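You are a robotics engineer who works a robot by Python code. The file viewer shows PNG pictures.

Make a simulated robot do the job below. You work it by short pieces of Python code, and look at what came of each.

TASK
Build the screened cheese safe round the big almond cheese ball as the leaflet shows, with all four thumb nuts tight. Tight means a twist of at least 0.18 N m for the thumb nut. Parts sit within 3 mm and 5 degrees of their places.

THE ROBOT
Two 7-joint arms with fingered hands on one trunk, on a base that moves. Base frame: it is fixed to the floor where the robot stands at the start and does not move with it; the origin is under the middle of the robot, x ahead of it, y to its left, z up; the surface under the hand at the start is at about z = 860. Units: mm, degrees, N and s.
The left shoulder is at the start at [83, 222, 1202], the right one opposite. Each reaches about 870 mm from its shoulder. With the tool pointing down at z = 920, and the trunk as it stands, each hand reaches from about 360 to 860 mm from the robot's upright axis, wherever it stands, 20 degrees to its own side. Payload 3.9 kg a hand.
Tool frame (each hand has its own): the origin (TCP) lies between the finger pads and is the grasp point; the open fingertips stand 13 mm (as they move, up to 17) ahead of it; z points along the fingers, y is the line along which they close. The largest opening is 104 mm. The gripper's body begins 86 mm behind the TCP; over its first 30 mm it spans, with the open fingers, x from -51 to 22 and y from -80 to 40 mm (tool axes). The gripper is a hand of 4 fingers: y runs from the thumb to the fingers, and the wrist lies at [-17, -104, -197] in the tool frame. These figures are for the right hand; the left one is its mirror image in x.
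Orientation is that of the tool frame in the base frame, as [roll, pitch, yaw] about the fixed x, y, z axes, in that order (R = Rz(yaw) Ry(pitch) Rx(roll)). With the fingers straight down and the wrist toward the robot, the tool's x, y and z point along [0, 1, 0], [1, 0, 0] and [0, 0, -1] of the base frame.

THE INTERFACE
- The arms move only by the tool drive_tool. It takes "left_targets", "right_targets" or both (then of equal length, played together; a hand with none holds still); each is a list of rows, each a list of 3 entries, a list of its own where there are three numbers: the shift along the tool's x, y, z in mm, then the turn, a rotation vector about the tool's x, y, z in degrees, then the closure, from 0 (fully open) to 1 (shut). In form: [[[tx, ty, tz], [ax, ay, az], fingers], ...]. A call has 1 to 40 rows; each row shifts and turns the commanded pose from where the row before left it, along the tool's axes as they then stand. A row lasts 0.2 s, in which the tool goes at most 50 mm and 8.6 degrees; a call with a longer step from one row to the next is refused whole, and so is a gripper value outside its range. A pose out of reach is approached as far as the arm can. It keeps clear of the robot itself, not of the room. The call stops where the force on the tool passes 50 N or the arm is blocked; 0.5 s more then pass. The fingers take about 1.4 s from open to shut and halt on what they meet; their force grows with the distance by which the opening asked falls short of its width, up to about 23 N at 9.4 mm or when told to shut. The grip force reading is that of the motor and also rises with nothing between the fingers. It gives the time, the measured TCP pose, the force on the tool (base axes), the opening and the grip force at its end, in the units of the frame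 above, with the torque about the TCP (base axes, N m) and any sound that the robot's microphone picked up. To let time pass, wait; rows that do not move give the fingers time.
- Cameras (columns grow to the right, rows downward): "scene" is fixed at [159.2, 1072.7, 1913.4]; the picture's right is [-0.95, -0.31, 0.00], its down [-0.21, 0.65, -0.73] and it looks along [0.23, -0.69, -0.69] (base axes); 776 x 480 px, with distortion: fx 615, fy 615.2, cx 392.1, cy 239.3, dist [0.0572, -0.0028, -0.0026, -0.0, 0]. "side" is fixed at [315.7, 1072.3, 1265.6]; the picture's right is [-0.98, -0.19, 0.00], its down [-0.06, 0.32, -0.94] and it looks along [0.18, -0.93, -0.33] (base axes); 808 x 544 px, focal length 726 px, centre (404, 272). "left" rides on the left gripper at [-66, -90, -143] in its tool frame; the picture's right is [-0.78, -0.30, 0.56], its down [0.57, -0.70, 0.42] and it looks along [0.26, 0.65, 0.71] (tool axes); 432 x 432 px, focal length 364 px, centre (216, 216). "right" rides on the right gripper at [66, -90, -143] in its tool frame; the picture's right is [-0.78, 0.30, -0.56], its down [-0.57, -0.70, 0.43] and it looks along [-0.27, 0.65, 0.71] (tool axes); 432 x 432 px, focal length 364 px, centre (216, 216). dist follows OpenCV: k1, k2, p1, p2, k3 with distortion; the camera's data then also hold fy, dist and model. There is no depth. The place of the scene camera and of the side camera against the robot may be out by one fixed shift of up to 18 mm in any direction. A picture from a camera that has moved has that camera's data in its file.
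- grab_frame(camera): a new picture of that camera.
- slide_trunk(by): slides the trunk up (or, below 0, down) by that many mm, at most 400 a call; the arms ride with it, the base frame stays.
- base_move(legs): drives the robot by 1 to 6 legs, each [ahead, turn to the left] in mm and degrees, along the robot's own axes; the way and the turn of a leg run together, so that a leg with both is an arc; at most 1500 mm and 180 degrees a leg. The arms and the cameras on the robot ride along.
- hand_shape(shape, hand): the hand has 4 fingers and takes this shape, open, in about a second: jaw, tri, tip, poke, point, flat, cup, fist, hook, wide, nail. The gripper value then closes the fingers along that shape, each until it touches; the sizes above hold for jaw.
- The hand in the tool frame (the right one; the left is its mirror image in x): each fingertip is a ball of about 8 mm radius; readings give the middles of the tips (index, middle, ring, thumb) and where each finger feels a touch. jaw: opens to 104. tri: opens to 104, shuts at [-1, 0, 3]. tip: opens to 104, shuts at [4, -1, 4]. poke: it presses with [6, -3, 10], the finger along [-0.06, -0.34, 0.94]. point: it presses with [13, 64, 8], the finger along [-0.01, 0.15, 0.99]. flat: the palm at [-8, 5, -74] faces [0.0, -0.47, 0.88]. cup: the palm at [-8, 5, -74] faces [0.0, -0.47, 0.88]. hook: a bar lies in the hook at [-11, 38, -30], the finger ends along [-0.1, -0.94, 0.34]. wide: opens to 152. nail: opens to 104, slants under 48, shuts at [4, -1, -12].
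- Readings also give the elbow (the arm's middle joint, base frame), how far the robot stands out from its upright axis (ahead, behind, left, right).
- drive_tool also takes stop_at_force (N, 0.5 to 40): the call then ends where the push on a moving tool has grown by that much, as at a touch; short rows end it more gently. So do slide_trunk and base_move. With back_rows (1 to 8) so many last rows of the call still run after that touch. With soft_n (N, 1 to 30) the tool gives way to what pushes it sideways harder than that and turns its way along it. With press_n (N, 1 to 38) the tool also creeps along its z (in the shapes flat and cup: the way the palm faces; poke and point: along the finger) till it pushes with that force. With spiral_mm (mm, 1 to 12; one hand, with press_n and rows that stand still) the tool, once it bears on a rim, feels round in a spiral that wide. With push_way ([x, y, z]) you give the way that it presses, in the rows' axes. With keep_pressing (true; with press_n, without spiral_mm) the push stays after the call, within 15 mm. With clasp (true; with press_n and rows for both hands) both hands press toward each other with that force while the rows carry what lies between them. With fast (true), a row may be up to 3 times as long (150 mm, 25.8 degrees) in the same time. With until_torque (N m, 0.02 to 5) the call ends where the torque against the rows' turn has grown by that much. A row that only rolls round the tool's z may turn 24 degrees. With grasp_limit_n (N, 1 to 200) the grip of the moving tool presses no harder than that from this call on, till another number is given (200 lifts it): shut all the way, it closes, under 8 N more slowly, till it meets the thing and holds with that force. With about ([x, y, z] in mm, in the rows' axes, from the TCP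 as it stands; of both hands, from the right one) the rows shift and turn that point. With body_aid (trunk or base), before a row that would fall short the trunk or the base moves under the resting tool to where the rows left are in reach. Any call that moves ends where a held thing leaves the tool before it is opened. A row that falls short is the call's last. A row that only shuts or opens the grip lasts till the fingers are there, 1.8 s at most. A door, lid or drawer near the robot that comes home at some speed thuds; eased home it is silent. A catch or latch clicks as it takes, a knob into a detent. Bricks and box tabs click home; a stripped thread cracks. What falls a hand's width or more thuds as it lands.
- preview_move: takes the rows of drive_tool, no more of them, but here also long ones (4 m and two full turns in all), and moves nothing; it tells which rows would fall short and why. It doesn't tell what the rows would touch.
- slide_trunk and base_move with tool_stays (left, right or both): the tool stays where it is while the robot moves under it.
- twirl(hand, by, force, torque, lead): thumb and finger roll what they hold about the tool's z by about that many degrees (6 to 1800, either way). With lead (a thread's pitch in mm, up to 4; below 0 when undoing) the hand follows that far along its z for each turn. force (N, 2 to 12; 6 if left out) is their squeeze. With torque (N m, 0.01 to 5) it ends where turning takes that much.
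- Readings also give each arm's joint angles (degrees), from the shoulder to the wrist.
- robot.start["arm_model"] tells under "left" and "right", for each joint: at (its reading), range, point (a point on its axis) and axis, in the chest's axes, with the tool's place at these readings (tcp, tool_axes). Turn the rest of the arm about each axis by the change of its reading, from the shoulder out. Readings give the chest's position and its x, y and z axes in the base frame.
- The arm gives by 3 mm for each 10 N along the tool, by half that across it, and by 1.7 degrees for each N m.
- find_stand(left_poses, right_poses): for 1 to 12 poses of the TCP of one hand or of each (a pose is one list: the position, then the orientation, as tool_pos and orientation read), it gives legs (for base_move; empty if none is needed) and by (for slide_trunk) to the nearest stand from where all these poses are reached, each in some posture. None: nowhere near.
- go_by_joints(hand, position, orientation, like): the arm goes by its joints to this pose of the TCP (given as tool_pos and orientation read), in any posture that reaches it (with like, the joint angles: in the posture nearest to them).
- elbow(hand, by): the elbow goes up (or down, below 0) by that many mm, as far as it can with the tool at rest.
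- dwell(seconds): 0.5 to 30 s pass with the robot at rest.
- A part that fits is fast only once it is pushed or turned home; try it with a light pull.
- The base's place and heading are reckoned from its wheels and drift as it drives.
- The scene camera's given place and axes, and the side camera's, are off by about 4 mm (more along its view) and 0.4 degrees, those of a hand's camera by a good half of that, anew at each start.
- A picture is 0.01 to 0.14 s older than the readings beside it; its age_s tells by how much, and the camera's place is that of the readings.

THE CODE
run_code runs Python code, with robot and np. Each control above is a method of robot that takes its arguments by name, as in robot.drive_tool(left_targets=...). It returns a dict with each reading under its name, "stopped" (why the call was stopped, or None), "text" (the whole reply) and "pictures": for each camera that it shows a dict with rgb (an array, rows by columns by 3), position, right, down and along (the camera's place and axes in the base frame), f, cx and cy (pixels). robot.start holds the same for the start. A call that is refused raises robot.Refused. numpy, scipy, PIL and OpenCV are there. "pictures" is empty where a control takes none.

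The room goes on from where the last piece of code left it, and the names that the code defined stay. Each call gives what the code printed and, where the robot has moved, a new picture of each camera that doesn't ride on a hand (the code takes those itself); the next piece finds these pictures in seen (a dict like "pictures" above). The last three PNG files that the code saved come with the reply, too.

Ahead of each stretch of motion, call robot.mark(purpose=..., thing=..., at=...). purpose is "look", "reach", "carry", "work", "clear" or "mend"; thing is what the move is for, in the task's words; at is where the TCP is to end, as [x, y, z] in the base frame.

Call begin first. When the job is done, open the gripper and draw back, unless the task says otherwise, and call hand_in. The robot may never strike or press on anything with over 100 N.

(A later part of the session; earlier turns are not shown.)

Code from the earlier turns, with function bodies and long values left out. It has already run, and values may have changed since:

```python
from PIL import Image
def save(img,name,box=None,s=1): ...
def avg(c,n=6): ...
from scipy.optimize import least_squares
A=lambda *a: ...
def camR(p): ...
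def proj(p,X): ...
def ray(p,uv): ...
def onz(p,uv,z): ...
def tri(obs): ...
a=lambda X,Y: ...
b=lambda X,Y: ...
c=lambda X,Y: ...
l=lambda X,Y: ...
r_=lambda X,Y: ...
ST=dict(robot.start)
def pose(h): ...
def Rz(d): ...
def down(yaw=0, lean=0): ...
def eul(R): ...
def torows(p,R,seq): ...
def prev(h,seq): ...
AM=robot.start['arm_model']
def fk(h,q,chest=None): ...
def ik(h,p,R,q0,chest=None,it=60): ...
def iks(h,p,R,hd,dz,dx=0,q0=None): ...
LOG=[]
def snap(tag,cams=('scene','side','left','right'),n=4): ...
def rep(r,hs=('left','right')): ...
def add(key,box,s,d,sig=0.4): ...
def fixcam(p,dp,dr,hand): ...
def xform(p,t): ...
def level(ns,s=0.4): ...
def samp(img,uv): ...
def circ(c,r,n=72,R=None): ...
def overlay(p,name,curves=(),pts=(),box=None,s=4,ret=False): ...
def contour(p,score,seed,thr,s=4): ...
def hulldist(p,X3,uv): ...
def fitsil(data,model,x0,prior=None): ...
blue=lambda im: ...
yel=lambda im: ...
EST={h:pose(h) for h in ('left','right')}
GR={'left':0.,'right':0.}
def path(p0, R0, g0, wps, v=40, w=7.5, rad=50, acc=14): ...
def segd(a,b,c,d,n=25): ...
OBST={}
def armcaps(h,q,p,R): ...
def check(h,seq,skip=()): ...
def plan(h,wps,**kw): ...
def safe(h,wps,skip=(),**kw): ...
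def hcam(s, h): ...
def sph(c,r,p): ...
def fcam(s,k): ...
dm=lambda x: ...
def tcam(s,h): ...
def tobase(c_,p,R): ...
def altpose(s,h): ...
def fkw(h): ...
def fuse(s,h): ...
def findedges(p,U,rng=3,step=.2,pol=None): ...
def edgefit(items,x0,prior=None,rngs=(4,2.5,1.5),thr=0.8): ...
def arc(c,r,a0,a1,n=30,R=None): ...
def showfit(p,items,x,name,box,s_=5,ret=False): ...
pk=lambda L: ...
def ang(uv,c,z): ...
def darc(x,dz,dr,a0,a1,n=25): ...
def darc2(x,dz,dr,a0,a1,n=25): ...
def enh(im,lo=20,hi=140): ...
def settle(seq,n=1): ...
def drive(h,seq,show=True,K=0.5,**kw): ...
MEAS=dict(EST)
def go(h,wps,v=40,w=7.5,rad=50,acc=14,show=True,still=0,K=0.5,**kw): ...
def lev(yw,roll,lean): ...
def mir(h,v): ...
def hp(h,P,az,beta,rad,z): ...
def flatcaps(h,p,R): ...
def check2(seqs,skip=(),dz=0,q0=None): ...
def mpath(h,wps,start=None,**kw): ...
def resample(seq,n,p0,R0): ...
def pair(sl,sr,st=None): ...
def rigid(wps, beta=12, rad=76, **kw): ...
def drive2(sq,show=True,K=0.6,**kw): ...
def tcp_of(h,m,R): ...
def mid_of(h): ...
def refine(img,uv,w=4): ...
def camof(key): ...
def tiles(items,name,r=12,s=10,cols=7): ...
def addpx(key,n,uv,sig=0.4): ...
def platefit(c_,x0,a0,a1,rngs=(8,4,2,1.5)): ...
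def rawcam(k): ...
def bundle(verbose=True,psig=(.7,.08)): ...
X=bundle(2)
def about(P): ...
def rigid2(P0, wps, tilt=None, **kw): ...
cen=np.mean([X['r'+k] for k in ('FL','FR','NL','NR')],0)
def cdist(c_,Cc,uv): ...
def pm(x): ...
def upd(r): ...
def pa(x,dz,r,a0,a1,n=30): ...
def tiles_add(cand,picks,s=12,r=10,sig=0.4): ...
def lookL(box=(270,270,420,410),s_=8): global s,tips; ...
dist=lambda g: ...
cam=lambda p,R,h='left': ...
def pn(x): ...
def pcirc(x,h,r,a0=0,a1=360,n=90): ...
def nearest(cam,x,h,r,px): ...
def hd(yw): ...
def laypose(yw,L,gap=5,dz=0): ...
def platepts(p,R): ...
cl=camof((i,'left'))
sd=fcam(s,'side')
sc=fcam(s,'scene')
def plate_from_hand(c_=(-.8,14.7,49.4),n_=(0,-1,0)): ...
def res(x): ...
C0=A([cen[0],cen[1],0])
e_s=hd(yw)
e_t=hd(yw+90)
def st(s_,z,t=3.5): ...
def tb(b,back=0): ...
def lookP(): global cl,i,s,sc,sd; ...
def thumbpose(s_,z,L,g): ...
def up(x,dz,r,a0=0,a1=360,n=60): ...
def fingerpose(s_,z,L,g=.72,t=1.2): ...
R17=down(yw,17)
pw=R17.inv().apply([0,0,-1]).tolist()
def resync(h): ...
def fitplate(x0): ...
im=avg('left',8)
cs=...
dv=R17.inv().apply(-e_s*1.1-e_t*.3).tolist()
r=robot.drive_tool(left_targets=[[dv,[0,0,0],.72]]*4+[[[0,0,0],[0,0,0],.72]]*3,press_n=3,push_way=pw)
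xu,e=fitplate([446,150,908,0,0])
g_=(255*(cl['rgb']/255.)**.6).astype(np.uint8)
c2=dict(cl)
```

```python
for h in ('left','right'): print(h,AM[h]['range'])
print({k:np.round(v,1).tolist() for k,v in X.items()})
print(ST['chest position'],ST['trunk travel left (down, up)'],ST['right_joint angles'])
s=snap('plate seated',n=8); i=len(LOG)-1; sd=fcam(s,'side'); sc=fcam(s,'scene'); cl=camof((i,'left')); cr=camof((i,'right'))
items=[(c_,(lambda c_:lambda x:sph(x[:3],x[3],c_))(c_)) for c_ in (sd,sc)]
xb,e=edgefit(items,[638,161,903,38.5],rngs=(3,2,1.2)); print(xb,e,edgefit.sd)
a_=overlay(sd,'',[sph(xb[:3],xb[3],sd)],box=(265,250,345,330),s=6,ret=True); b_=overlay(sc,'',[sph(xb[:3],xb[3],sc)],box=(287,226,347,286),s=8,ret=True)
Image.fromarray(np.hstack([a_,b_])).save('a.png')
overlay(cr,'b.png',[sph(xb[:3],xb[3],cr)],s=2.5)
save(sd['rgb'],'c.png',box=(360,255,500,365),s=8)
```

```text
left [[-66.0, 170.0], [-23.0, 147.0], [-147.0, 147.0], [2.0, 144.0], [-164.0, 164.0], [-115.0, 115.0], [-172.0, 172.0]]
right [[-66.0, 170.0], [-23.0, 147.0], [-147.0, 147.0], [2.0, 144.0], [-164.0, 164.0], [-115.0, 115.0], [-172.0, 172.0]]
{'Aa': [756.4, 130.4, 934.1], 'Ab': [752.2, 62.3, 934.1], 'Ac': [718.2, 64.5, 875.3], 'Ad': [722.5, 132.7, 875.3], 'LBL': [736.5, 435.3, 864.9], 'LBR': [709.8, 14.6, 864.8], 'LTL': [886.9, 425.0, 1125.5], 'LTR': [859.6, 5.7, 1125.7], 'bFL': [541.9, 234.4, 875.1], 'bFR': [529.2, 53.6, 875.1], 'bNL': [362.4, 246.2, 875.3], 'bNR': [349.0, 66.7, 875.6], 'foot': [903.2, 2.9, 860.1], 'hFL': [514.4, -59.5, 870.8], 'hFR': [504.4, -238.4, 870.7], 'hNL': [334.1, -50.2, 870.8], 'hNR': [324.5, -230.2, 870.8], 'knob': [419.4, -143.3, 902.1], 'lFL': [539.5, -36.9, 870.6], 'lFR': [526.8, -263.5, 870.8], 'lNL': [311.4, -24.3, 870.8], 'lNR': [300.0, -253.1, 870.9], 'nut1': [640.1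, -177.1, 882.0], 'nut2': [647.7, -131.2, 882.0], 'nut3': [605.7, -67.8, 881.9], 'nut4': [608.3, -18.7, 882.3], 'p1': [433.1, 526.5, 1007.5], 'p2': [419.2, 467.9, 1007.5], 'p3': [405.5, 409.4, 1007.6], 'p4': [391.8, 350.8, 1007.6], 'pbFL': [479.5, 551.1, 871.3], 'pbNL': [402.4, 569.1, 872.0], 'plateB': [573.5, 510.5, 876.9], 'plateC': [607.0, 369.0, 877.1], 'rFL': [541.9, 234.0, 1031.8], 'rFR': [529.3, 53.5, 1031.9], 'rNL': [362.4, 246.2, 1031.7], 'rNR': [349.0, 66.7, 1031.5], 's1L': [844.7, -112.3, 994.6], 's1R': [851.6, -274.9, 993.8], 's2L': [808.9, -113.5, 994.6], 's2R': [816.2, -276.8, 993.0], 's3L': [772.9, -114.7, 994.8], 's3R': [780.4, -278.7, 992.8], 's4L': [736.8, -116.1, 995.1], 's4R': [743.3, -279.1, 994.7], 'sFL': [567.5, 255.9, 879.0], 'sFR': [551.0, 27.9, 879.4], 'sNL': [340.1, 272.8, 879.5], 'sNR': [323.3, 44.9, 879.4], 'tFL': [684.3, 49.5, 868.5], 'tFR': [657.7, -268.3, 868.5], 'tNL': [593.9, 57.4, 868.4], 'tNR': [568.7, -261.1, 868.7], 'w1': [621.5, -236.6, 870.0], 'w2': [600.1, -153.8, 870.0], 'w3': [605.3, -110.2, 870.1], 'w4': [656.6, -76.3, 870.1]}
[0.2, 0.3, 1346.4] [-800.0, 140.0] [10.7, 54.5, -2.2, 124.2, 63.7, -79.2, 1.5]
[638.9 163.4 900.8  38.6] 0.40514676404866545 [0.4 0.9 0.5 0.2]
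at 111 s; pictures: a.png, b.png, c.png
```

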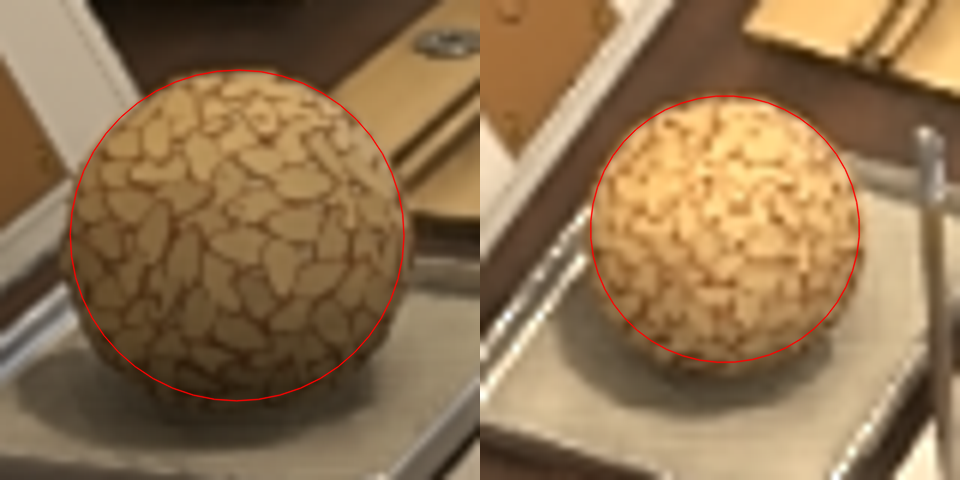

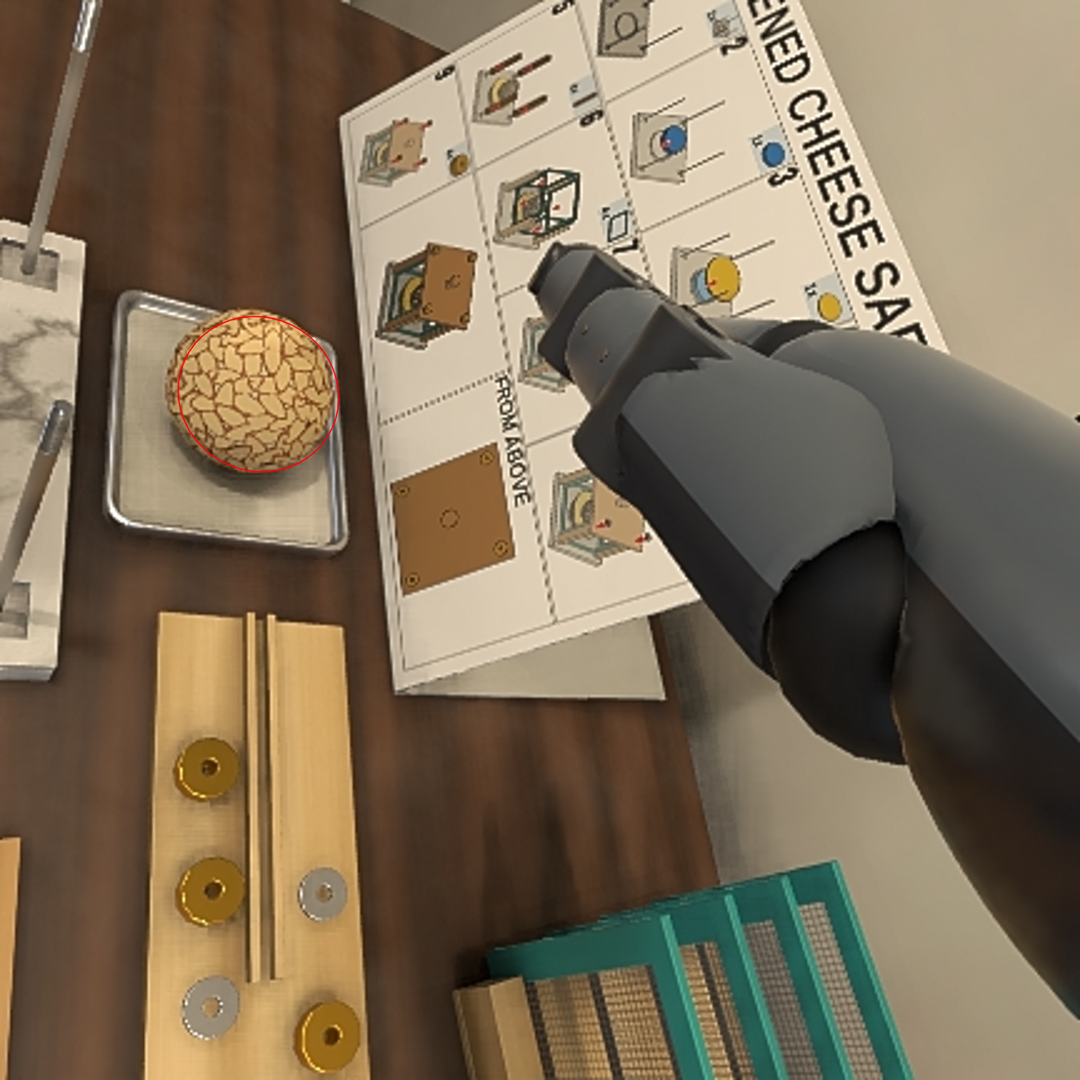

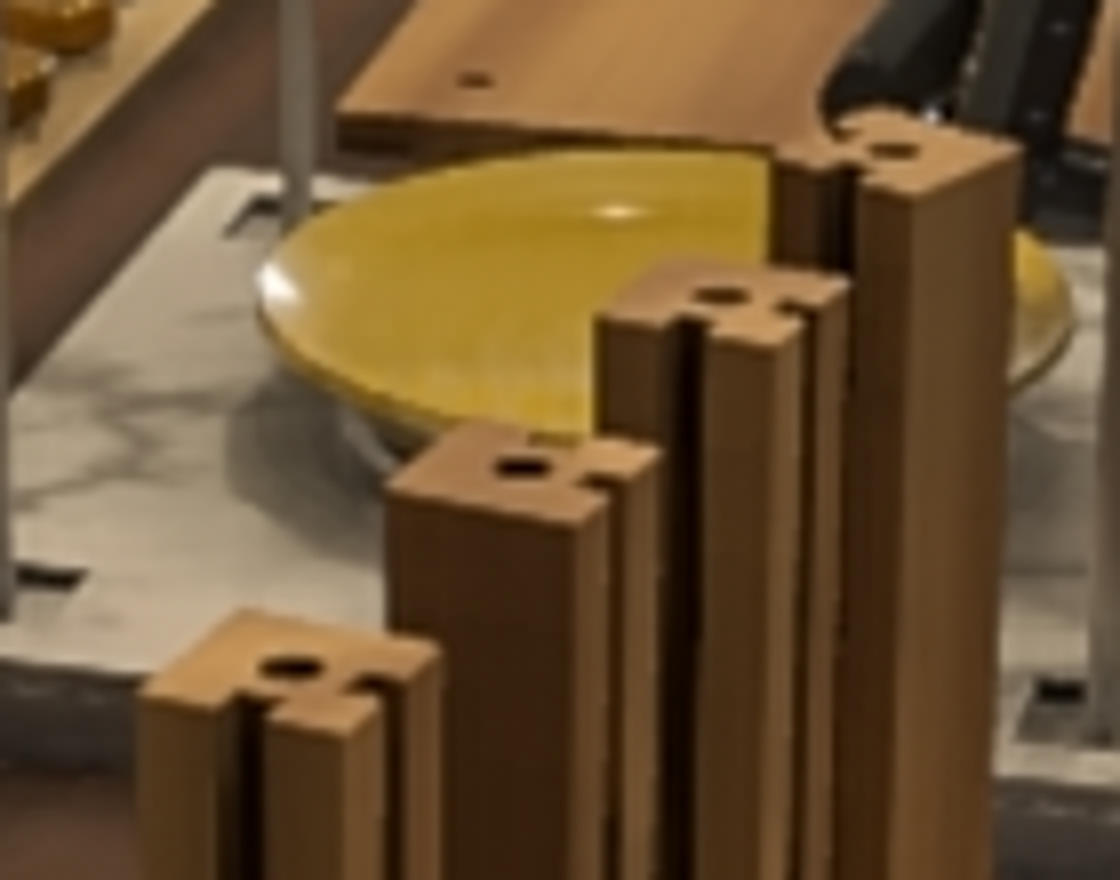

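```python
def sphres(cam,px,x):
    d=np.array([ray(cam,q) for q in px]) if A(ray(cam,px[0])).shape==(3,) else np.array([ray(cam,q)[1] for q in px])
    v=A(x[:3])-cam['position']; d=d/np.linalg.norm(d,axis=1)[:,None]
    return np.linalg.norm(np.cross(d,v),axis=1)-x[3]
bs=A([(61,250),(85,150),(150,87),(237,68),(330,92),(395,165),(414,250),(385,345),(90,345)])/6+A([265,250])
bc=(A([(587,235),(620,135),(725,95),(830,135),(866,235),(830,335),(725,372),(620,330)])-A([480,0]))/8+A([287,226])
sol=least_squares(lambda x:np.r_[sphres(sd,bs,x),sphres(sc,bc,x)],xb); xb=sol.x; print(xb,sol.fun.round(1))
def seg(a,b,n=8,m=.12): t=np.linspace(m,1-m,n)[:,None]; return A(a)*(1-t)+A(b)*t
def sq(x,w,z): 
    R=Rz(x[2]); return [A([x[0],x[1],z])+R.apply([sx*w/2,sy*w/2,0]) for sx,sy in ((1,1),(-1,1),(-1,-1),(1,-1))]
def postitems(cams,w=26,zt=1007.5,hole=4):
    it=[]
    for c_ in cams:
        for k in range(4):
            for a,b in ((.06,.33),(.67,.94)):
                it.append((c_,(lambda k,a,b:lambda x:(lambda q:seg(q[k]*(1-a)+q[(k+1)%4]*a,q[k]*(1-b)+q[(k+1)%4]*b,4,0.1))(sq(x,x[3],x[4])))(k,a,b)))
        it.append((c_,lambda x:circ(A([x[0],x[1],x[4]]),x[5],16)))
    return it
PF={}
out=[]
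for k,x0 in {'p1':(433,526.5,-13),'p2':(418,468.5,-14),'p3':(403.5,410,-14),'p4':(387.5,352,-27)}.items():
    it=postitems((sd,sc)); x,e=edgefit(it,list(x0)+[26,1007.5,4],prior=lambda x:A([(x[4]-1007.5)/.5]),rngs=(2,1.5,1)); PF[k]=x; print(k,x,e,edgefit.sd)
    row=[]
    for c_ in (sd,sc):
        u=proj(c_,A([x[0],x[1],x[4]])); u=np.ravel(u); row.append(overlay(c_,'',[np.array(sq(x,x[3],x[4])),circ(A([x[0],x[1],x[4]]),x[5],16)],box=(round(u[0])-24,round(u[1])-16,round(u[0])+24,round(u[1])+16),s=8,ret=True))
    out.append(np.hstack(row))
Image.fromarray(np.vstack(out)).save('a.png')
```

```text
[638.9 163.2 898.8  41.1] [-0.2  0.5  0.7 -0.1  0.2 -0.3 -0.2  0.6  0.5 -1.2  0.7 -0.9  0.3 -0.7  1.  -0.9  0.2]
p1 [ 432.1  526.9  -14.3   24.3 1007.2    3. ] 0.06479593348841173 [0.1 0.3 0.8 0.2 0.2 0.1]
p2 [ 417.3  468.8  -14.6   24.3 1007.3    3. ] 0.07002101539948272 [0.1 0.3 0.9 0.2 0.2 0.2]
p3 [ 402.3  410.4  -13.9   24.6 1007.4    3.1] 0.07844863750350867 [0.1 0.3 1.  0.3 0.2 0.2]
p4 [ 387.5  353.   -29.4   24.7 1007.5    3.2] 0.11887039446547755 [0.2 0.3 1.4 0.4 0.2 0.2]
at 111 s; pictures: a.png
```

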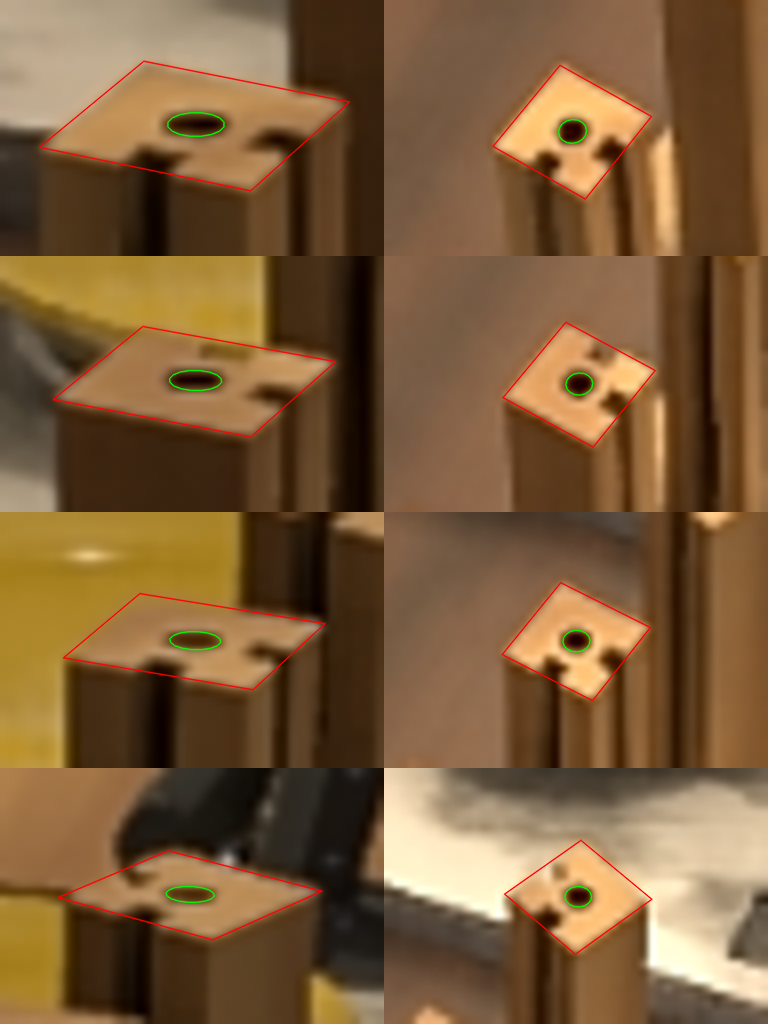

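```python
ROD={k:A(X['r'+k][:2]) for k in ('FL','FR','NL','NR')}
def P3(xy,z): return A([xy[0],xy[1],z])
def pv(h,poses,full=False):
    rows=torows(*EST[h],[(p,R,GR[h]) for p,R in poses]); t=robot.preview_move(**{h+'_targets':rows})['text']; return t if full else t.split('\n')[0][:400]
def iks(h,poses,dz=0):
    hdg=ST['robot x, y, heading'][2]; ch=A(ST['chest position'])+A([0,0,dz]); Z=Rz(-hdg); q=A(ST[h+'_joint angles']); o=[]
    for p,R,g in path(*EST[h],0,[(p,R,0) for p,R in poses],rad=1,acc=40):
        q,e,el=ik(h,Z.apply(p-ch),Z*R,q,(0,0,0)); o.append((e,np.min(np.minimum(q-A(AM[h]['range'])[:,0],A(AM[h]['range'])[:,1]-q))))
    o=A(o); return o[:,0].max().round(1),o[:,1].min().round(),q.round()
up0=(A([380,160,1060.]),down(-4,10))
for pk,y0,rk,y1 in (('p1',-14,'FR',-4),('p2',-14,'FL',-4),('p3',-14,'NR',-94),('p4',-29,'NL',-94),('p4',-29,'NR',-4),('p2',-104,'NL',-4),('p1',-104,'FL',-4),('p3',-14,'FL',86),('p4',-119,'NR',-94)):
    ps=[up0,(P3(PF[pk],1080),down(y0)),(P3(PF[pk],985),down(y0)),(P3(PF[pk],1100),down(y0)),(P3(ROD[rk],1160),down(y1)),(P3(ROD[rk],990),down(y1))]
    print(pk,y0,rk,y1,'|',pv('left',ps),'|',iks('left',ps[:5]),iks('left',ps[:5],140))
```

```text
p1 -14 FR -4 | every row is in reach | (np.float64(0.1), np.float64(3.0), array([ 64.,  21., -61., 108.,  36., -88.,  63.])) (np.float64(0.2), np.float64(22.0), array([ 58.,  22., -77., 101.,  26., -72.,  70.]))
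p2 -14 FL -4 | every row is in reach | (np.float64(0.1), np.float64(3.0), array([ 54.,  44., -49., 113.,  46., -79.,  45.])) (np.float64(0.2), np.float64(22.0), array([ 51.,  45., -68., 106.,  35., -59.,  54.]))
p3 -14 NR -94 | every row is in reach | (np.float64(0.1), np.float64(2.0), array([ 55.,  41., -48., 130.,  93., -78., -23.])) (np.float64(0.2), np.float64(14.0), array([ 62.,  46., -77., 125.,  86., -52., -31.]))
p4 -29 NL -94 | every row is in reach | (np.float64(0.2), np.float64(2.0), array([ 44.,  62., -32., 124., 112., -85., -49.])) (np.float64(0.2), np.float64(20.0), array([ 61.,  68., -73., 119., 112., -57., -64.]))
p4 -29 NR -4 | every row is in reach | (np.float64(0.2), np.float64(0.0), array([  37.,   17.,  -61.,  141.,   13., -115.,   60.])) (np.float64(0.2), np.float64(7.0), array([ 33.,  32., -79., 133.,   3., -90.,  70.]))
p2 -104 NL -4 | every row is in reach | (np.float64(0.1), np.float64(0.0), array([  12.,    7.,  -24.,  144.,    8., -114.,   11.])) (np.float64(3.3), np.float64(0.0), array([  89.,   74., -128.,  139.,    8.,  -44.,  101.]))
p1 -104 FL -4 | every row is in reach | (np.float64(0.2), np.float64(2.0), array([ 62.,  51., -58., 114.,  51., -72.,  51.])) (np.float64(43.9), np.float64(0.0), array([  23.,    5.,   -8.,   95., -164.,   79.,  172.]))
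p3 -14 FL 86 | every row is in reach | (np.float64(0.1), np.float64(0.0), array([  85.,   30.,  -77.,   92.,   66., -115.,  140.])) (np.float64(0.2), np.float64(0.0), array([  57.,   16.,  -65.,   80.,   30., -115.,  129.]))
p4 -119 NR -94 | every row is in reach | (np.float64(0.2), np.float64(2.0), array([ 63.,  47., -55., 131.,  98., -69., -24.])) (np.float64(0.2), np.float64(0.0), array([ 110.,   37., -133.,  115.,    7.,   17.,   65.]))
at 111 s; pictures: scene, side
```

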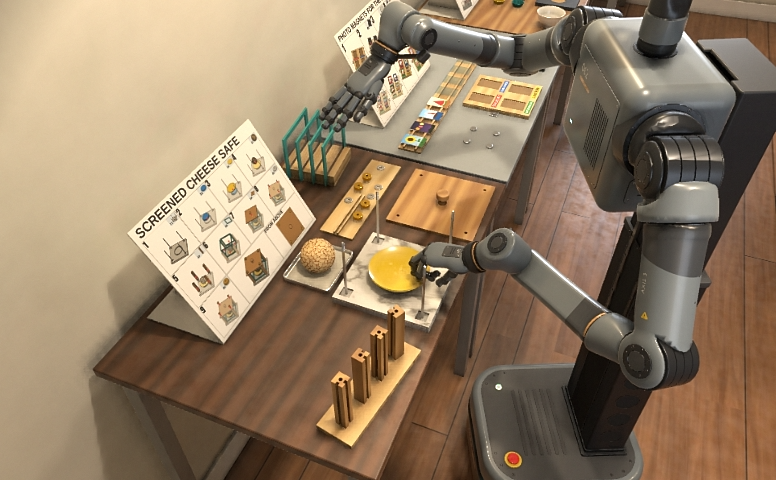

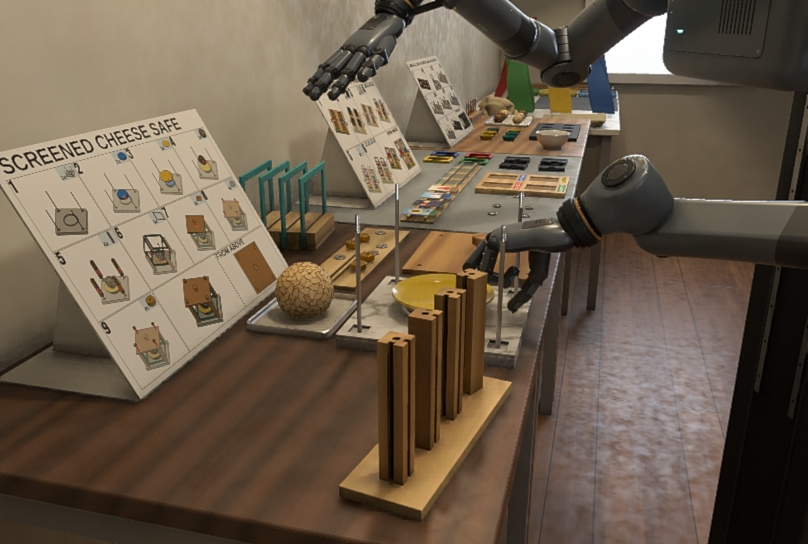

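```python
for k in PF: OBST['post'+k[1]]=(P3(PF[k],871),P3(PF[k],1000),17)
print(OBST['rodFL'],OBST['ball'])
robot.mark(purpose='clear',thing='yellow plate',at=(EST['left'][0]+A([0,0,120])).round().tolist())
r=upd(robot.slide_trunk(by=120)); r=robot.hand_shape(shape='tri',hand='right'); rep(r); GR['right']=0
resync('left'); resync('right'); print(ST['chest position'])
Rb=down(32); ballc=A(xb[:3])
wl=[(A([385,190,1085.]),down(-8,6),.7),(A([420,400,1085.]),down(-14),.6),(P3(PF['p1'],1045),down(-14.3),.58)]
wr=[(A([630,120,1080.]),down(36),0),(ballc+A([0,0,75]),Rb,0)]
print(safe('left',wl),safe('right',wr+[(ballc-A([0,0,5]),Rb,0)]))
```

```text
(array([542.5, 233.6, 874. ]), array([ 542.5,  233.3, 1031. ]), 3) (array([638., 161., 903.]), array([638. , 161. , 903.1]), 39)
t 114.0 stopped: None
  left [368.5, 153.2, 1024.5] [163.1, 0.2, 85.7] F [0.0, -0.3, 0.3] T [-0.01, -0.02, 0.02] w 29.8 g 0.1 el [-57.3, 393.7, 1228.2] q [0.7, 39.7, -64.7, 115.4, -32.4, -45.5, 67.2]
  right [591.0, -71.2, 1249.6] [-179.8, -0.3, 144.5] F [-0.2, -0.4, -0.4] T [0.02, -0.01, 0.0] w 98.0 g 0.1 el [297.3, -375.2, 1308.3] q [10.7, 54.2, -2.1, 124.1, 63.5, -79.5, 1.3]
[1.1, -0.8, 1467.1]
check ({'upper': (329, 'other_upper'), 'fore': (175, 'rodNL'), 'hand': (91, 'rodNL'), 'cam': (131, 'rodNR')}, np.float64(0.2), array([ 37.,  73., -62.,  92.,  86., -28., -14.])) every row is in reach
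check ({'upper': (161, 'other_cam'), 'fore': (28, 'rodFR'), 'hand': (34, 'rodFR'), 'cam': (33, 'rodFL')}, np.float64(0.1), array([ 35.,   7., -46.,  40.,   8., -31.,  40.])) every row is in reach
True True
at 114 s; pictures: scene, side
```

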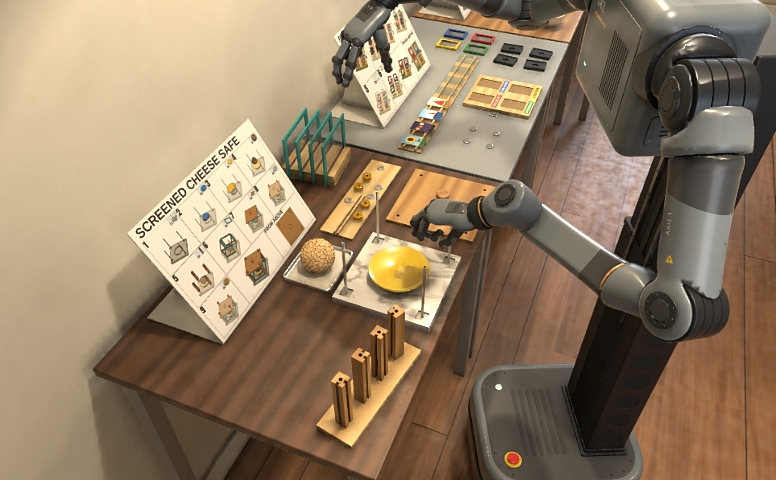

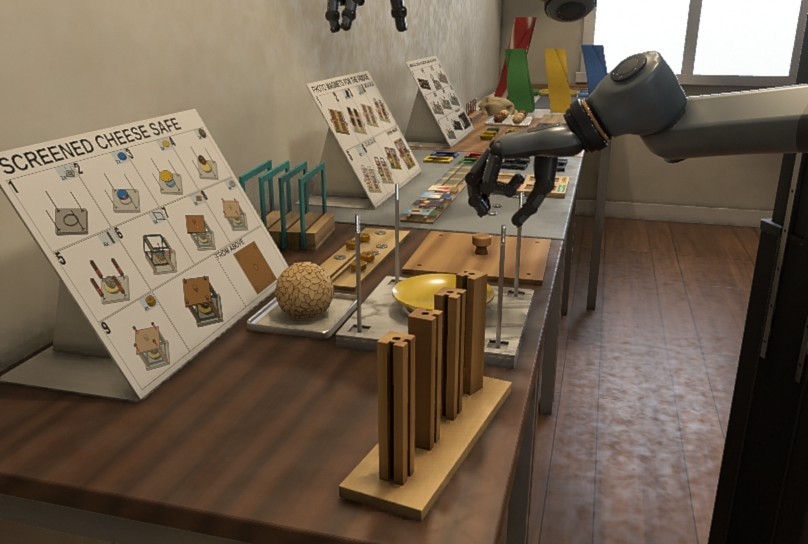

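```python
def look(tag,n=4):
    global s,i,cl,cr,sd,sc
    s=snap(tag,n=n); i=len(LOG)-1; cl=camof((i,'left')); cr=camof((i,'right')); sd=fcam(s,'side'); sc=fcam(s,'scene')
look('plate free',8)
items=[(sc,lambda x:up(x,0,x[5],0,360,120)),(sd,lambda x:up(x,0,x[5],-110,0,40)),(sd,lambda x:up(x,0,x[5],165,195,10))]
xu,e=edgefit(items,[445,151,907.5,0,0,70],prior=lambda x:A([x[3]/3,x[4]/3]),rngs=(3,2,1.2)); print(xu,e,edgefit.sd)
overlay(sc,'c.png',[up(xu,0,xu[5])],box=(350,230,460,320),s=9); overlay(sd,'a.png',[up(xu,0,xu[5])],box=(370,250,520,350),s=7)
overlay(cl,'b.png',[up(xu,0,xu[5]),circ(P3(cen,883.8),55.2)],pts=[P3(ROD[k],1031.8) for k in ROD]+[P3(ROD[k],875) for k in ROD],s=2.5)
```

```text
[444.4 151.4 907.1  -1.4  -1.1  69.3] 0.12305976460072174 [0.2 0.5 0.5 0.3 0.2 0.2]
at 114 s; pictures: c.png, a.png, b.png
```

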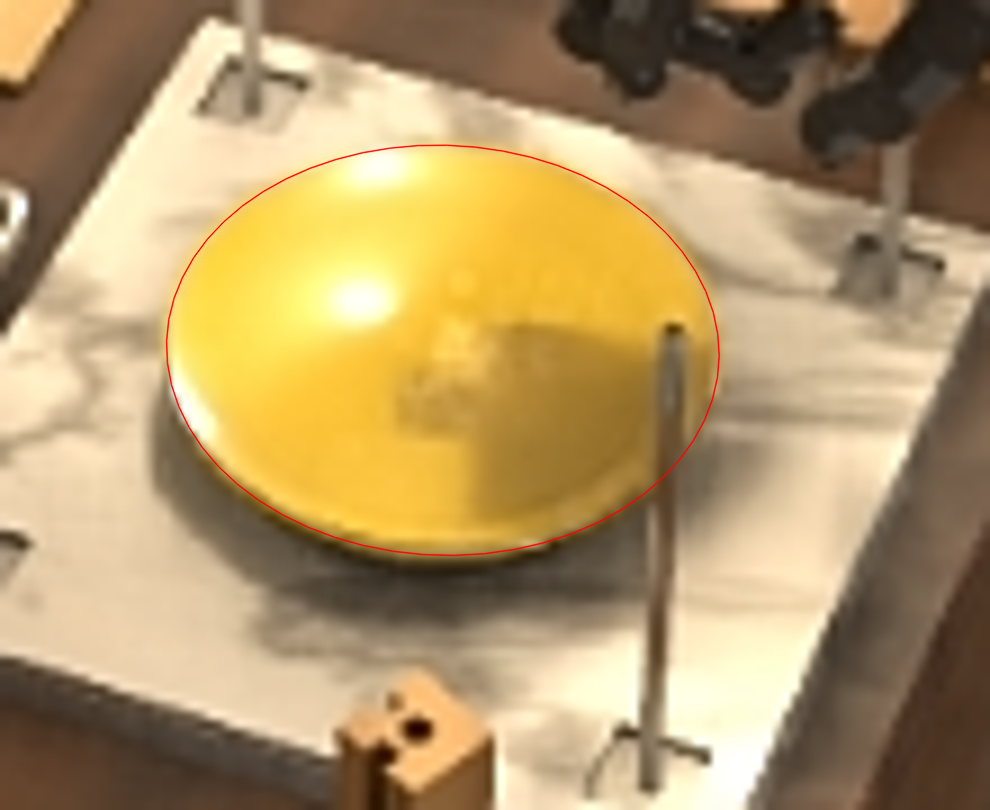

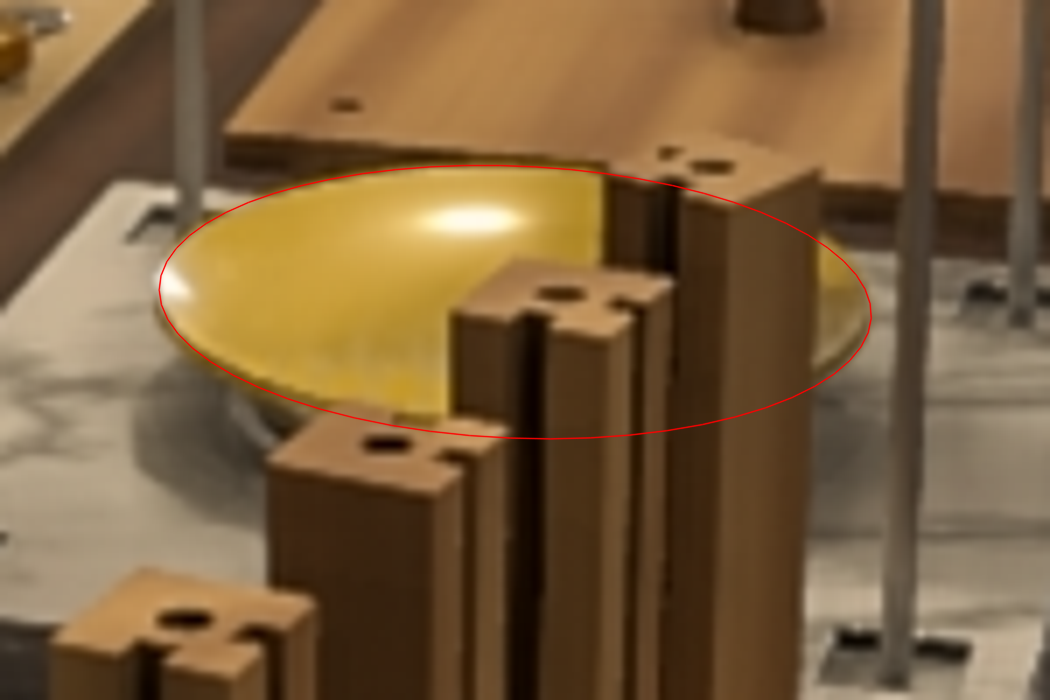

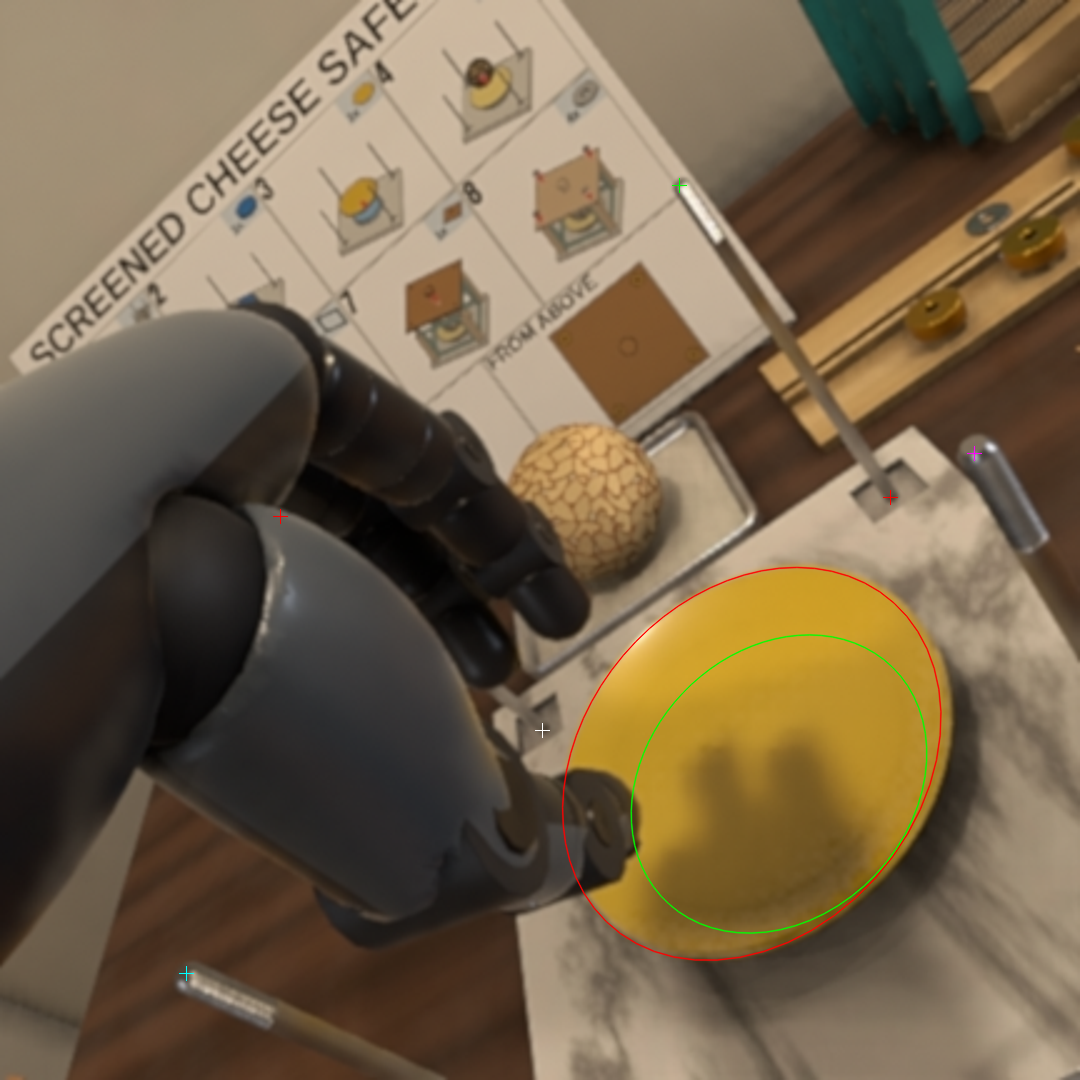

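```python
def rimsil(cam,x,a0,a1,n=60,rr=1.5):
    P=up(x,0,x[5],a0,a1,n); T=np.gradient(P,axis=0); V=P-cam['position']; N_=np.cross(T,V); N_/=np.linalg.norm(N_,axis=1)[:,None]
    N_*=np.sign(((P-A(x[:3]))*N_).sum(1))[:,None]; return P+rr*N_
items=[(sc,lambda x:rimsil(sc,x,-60,60)),(sc,lambda x:rimsil(sc,x,150,290)),(sd,lambda x:rimsil(sd,x,-100,10,40)),(sd,lambda x:rimsil(sd,x,165,195,10)),(cl,lambda x:rimsil(cl,x,-230,70,120))]
xu,e=edgefit(items,[444.5,150,905.5,0,0,68.5],rngs=(3,2,1.2)); print(xu,e,edgefit.sd)
showfit(cl,items,xu,'b.png',(210,210,400,400),5)
```

```text
[444.5 149.7 906.3   0.   -1.   68.2] 0.1715002636827651 [0.1 0.1 0.2 0.1 0.1 0.1]
at 114 s; pictures: b.png
```

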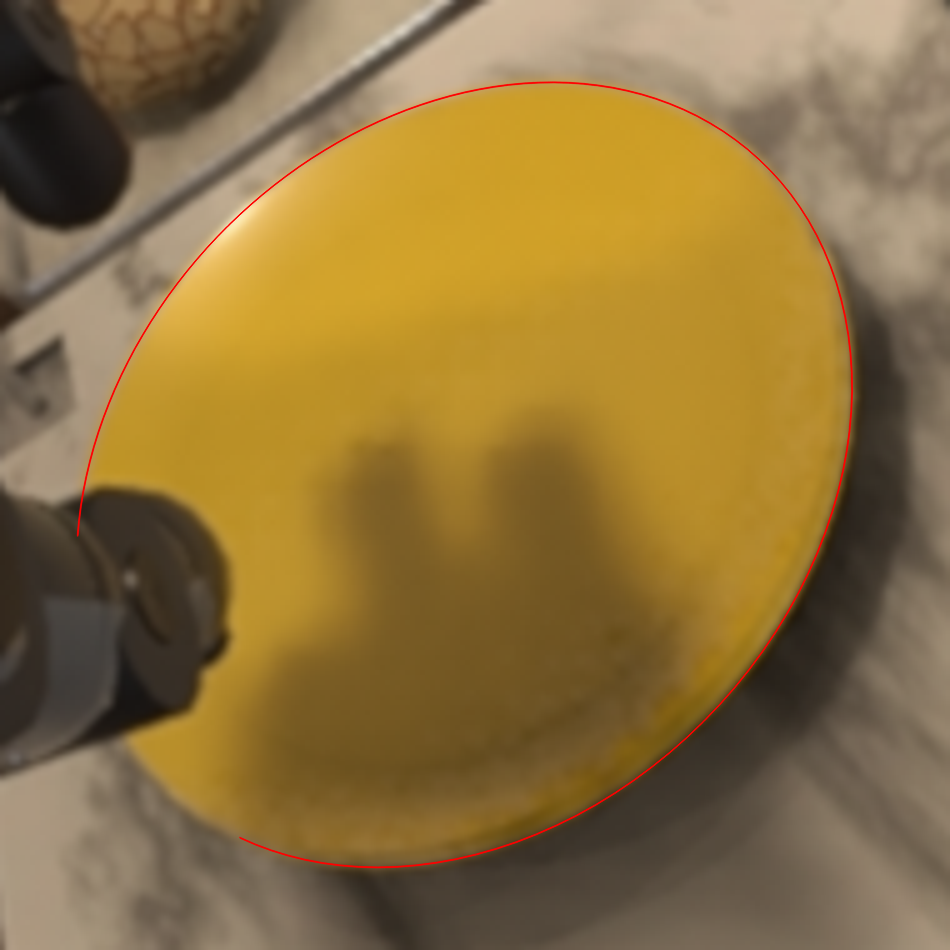

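```python
wl=[(A([385,200,1095.]),down(-8,6),.7),(P3(PF['p1'],1125),down(-14.3),.58)]
wr=[(A([630,120,1080.]),down(36),0),(ballc+A([0,0,70]),Rb,0)]
sq2=pair(settle(plan('left',wl),1),settle(plan('right',wr),1))
robot.mark(purpose='reach',thing='almond cheese ball',at=(ballc+A([0,0,70])).round().tolist())
r=drive2(sq2)
look('over ball')
overlay(cr,'b.png',[sph(xb[:3],xb[3],cr)],pts=[P3(ROD[k],1031.8) for k in ROD]+[P3(ROD[k],875) for k in ROD],s=2.5)
print(ST['right_fingertips'])
```

```text
t 117.3 stopped: None
  left [432.2, 527.7, 1123.2] [179.9, -0.3, 75.7] F [0.0, 0.1, 0.4] T [0.02, 0.01, 0.01] w 43.6 g 0.0 el [2.6, 525.3, 1434.8] q [36.9, 80.1, -54.3, 100.9, 86.8, -35.4, -9.4]
  right [638.8, 161.7, 968.8] [-179.8, -0.1, 122.3] F [-0.3, -0.1, 0.7] T [-0.02, -0.02, 0.0] w 101.3 g 0.0 el [319.0, -153.7, 1233.6] q [30.7, 13.9, -42.0, 64.5, 10.5, -47.3, 35.8]
    left joints allow a turn about the tool's z of : [150.0, -170.0]
    right joints allow a turn about the tool's z of : [70.0, -60.0]
   left fused [ 432.45  527.56 1124.14] meas-target [ 0.33  0.68 -0.86] [ 0.28 -0.19  0.02]
   right fused [638.86 162.43 968.9 ] meas-target [-0.05 -0.75  0.13] [0.06 0.23 0.28]
[[11.9, 59.5, 3.6], [-10.9, 60.5, 4.7], [-29.8, -6.5, -54.5], [0.1, -60.3, 0.7]]
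at 117 s; pictures: scene, side, b.png
```

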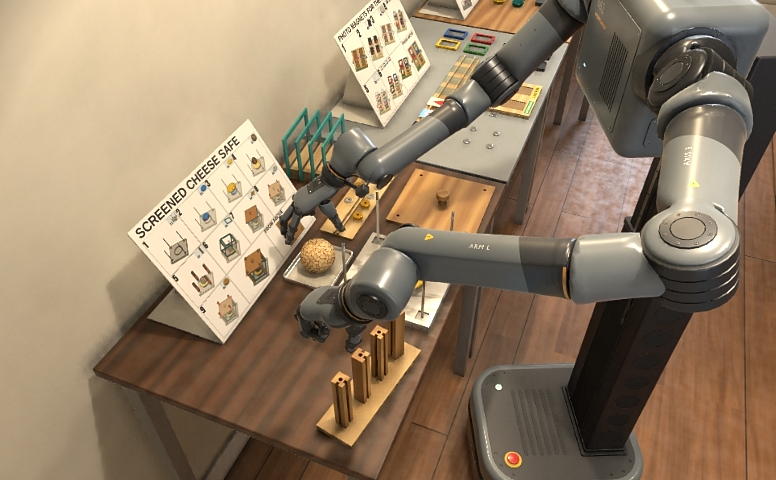

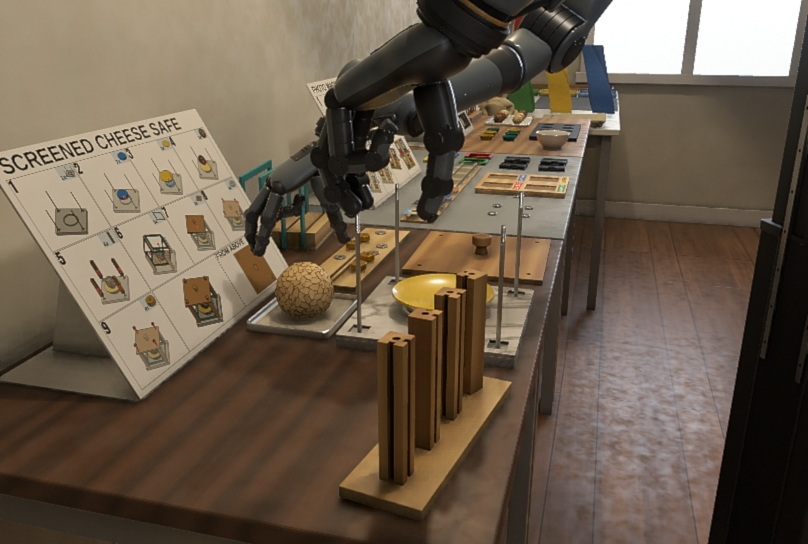

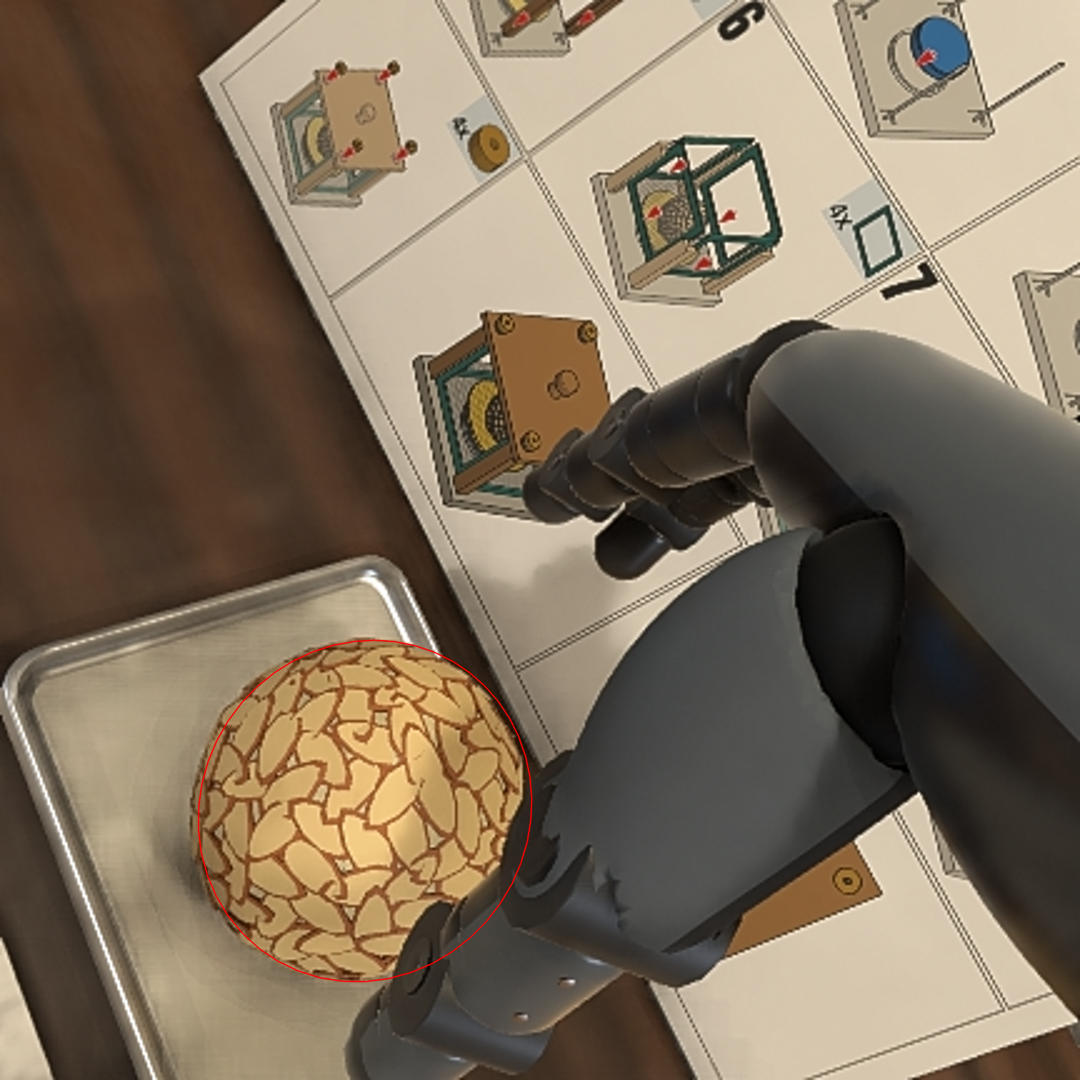

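```python
p,R=MEAS['right']; tp=p+R.apply(s['tipsR'])
overlay(cr,'b.png',[sph(t,7,cr) for t in tp[[0,1,3]]],box=(120,160,300,432),s=4)
overlay(sd,'a.png',[sph(t,7,sd) for t in tp[[0,1,3]]],box=(235,200,365,300),s=8)
```

```text
at 117 s; pictures: b.png, a.png
```

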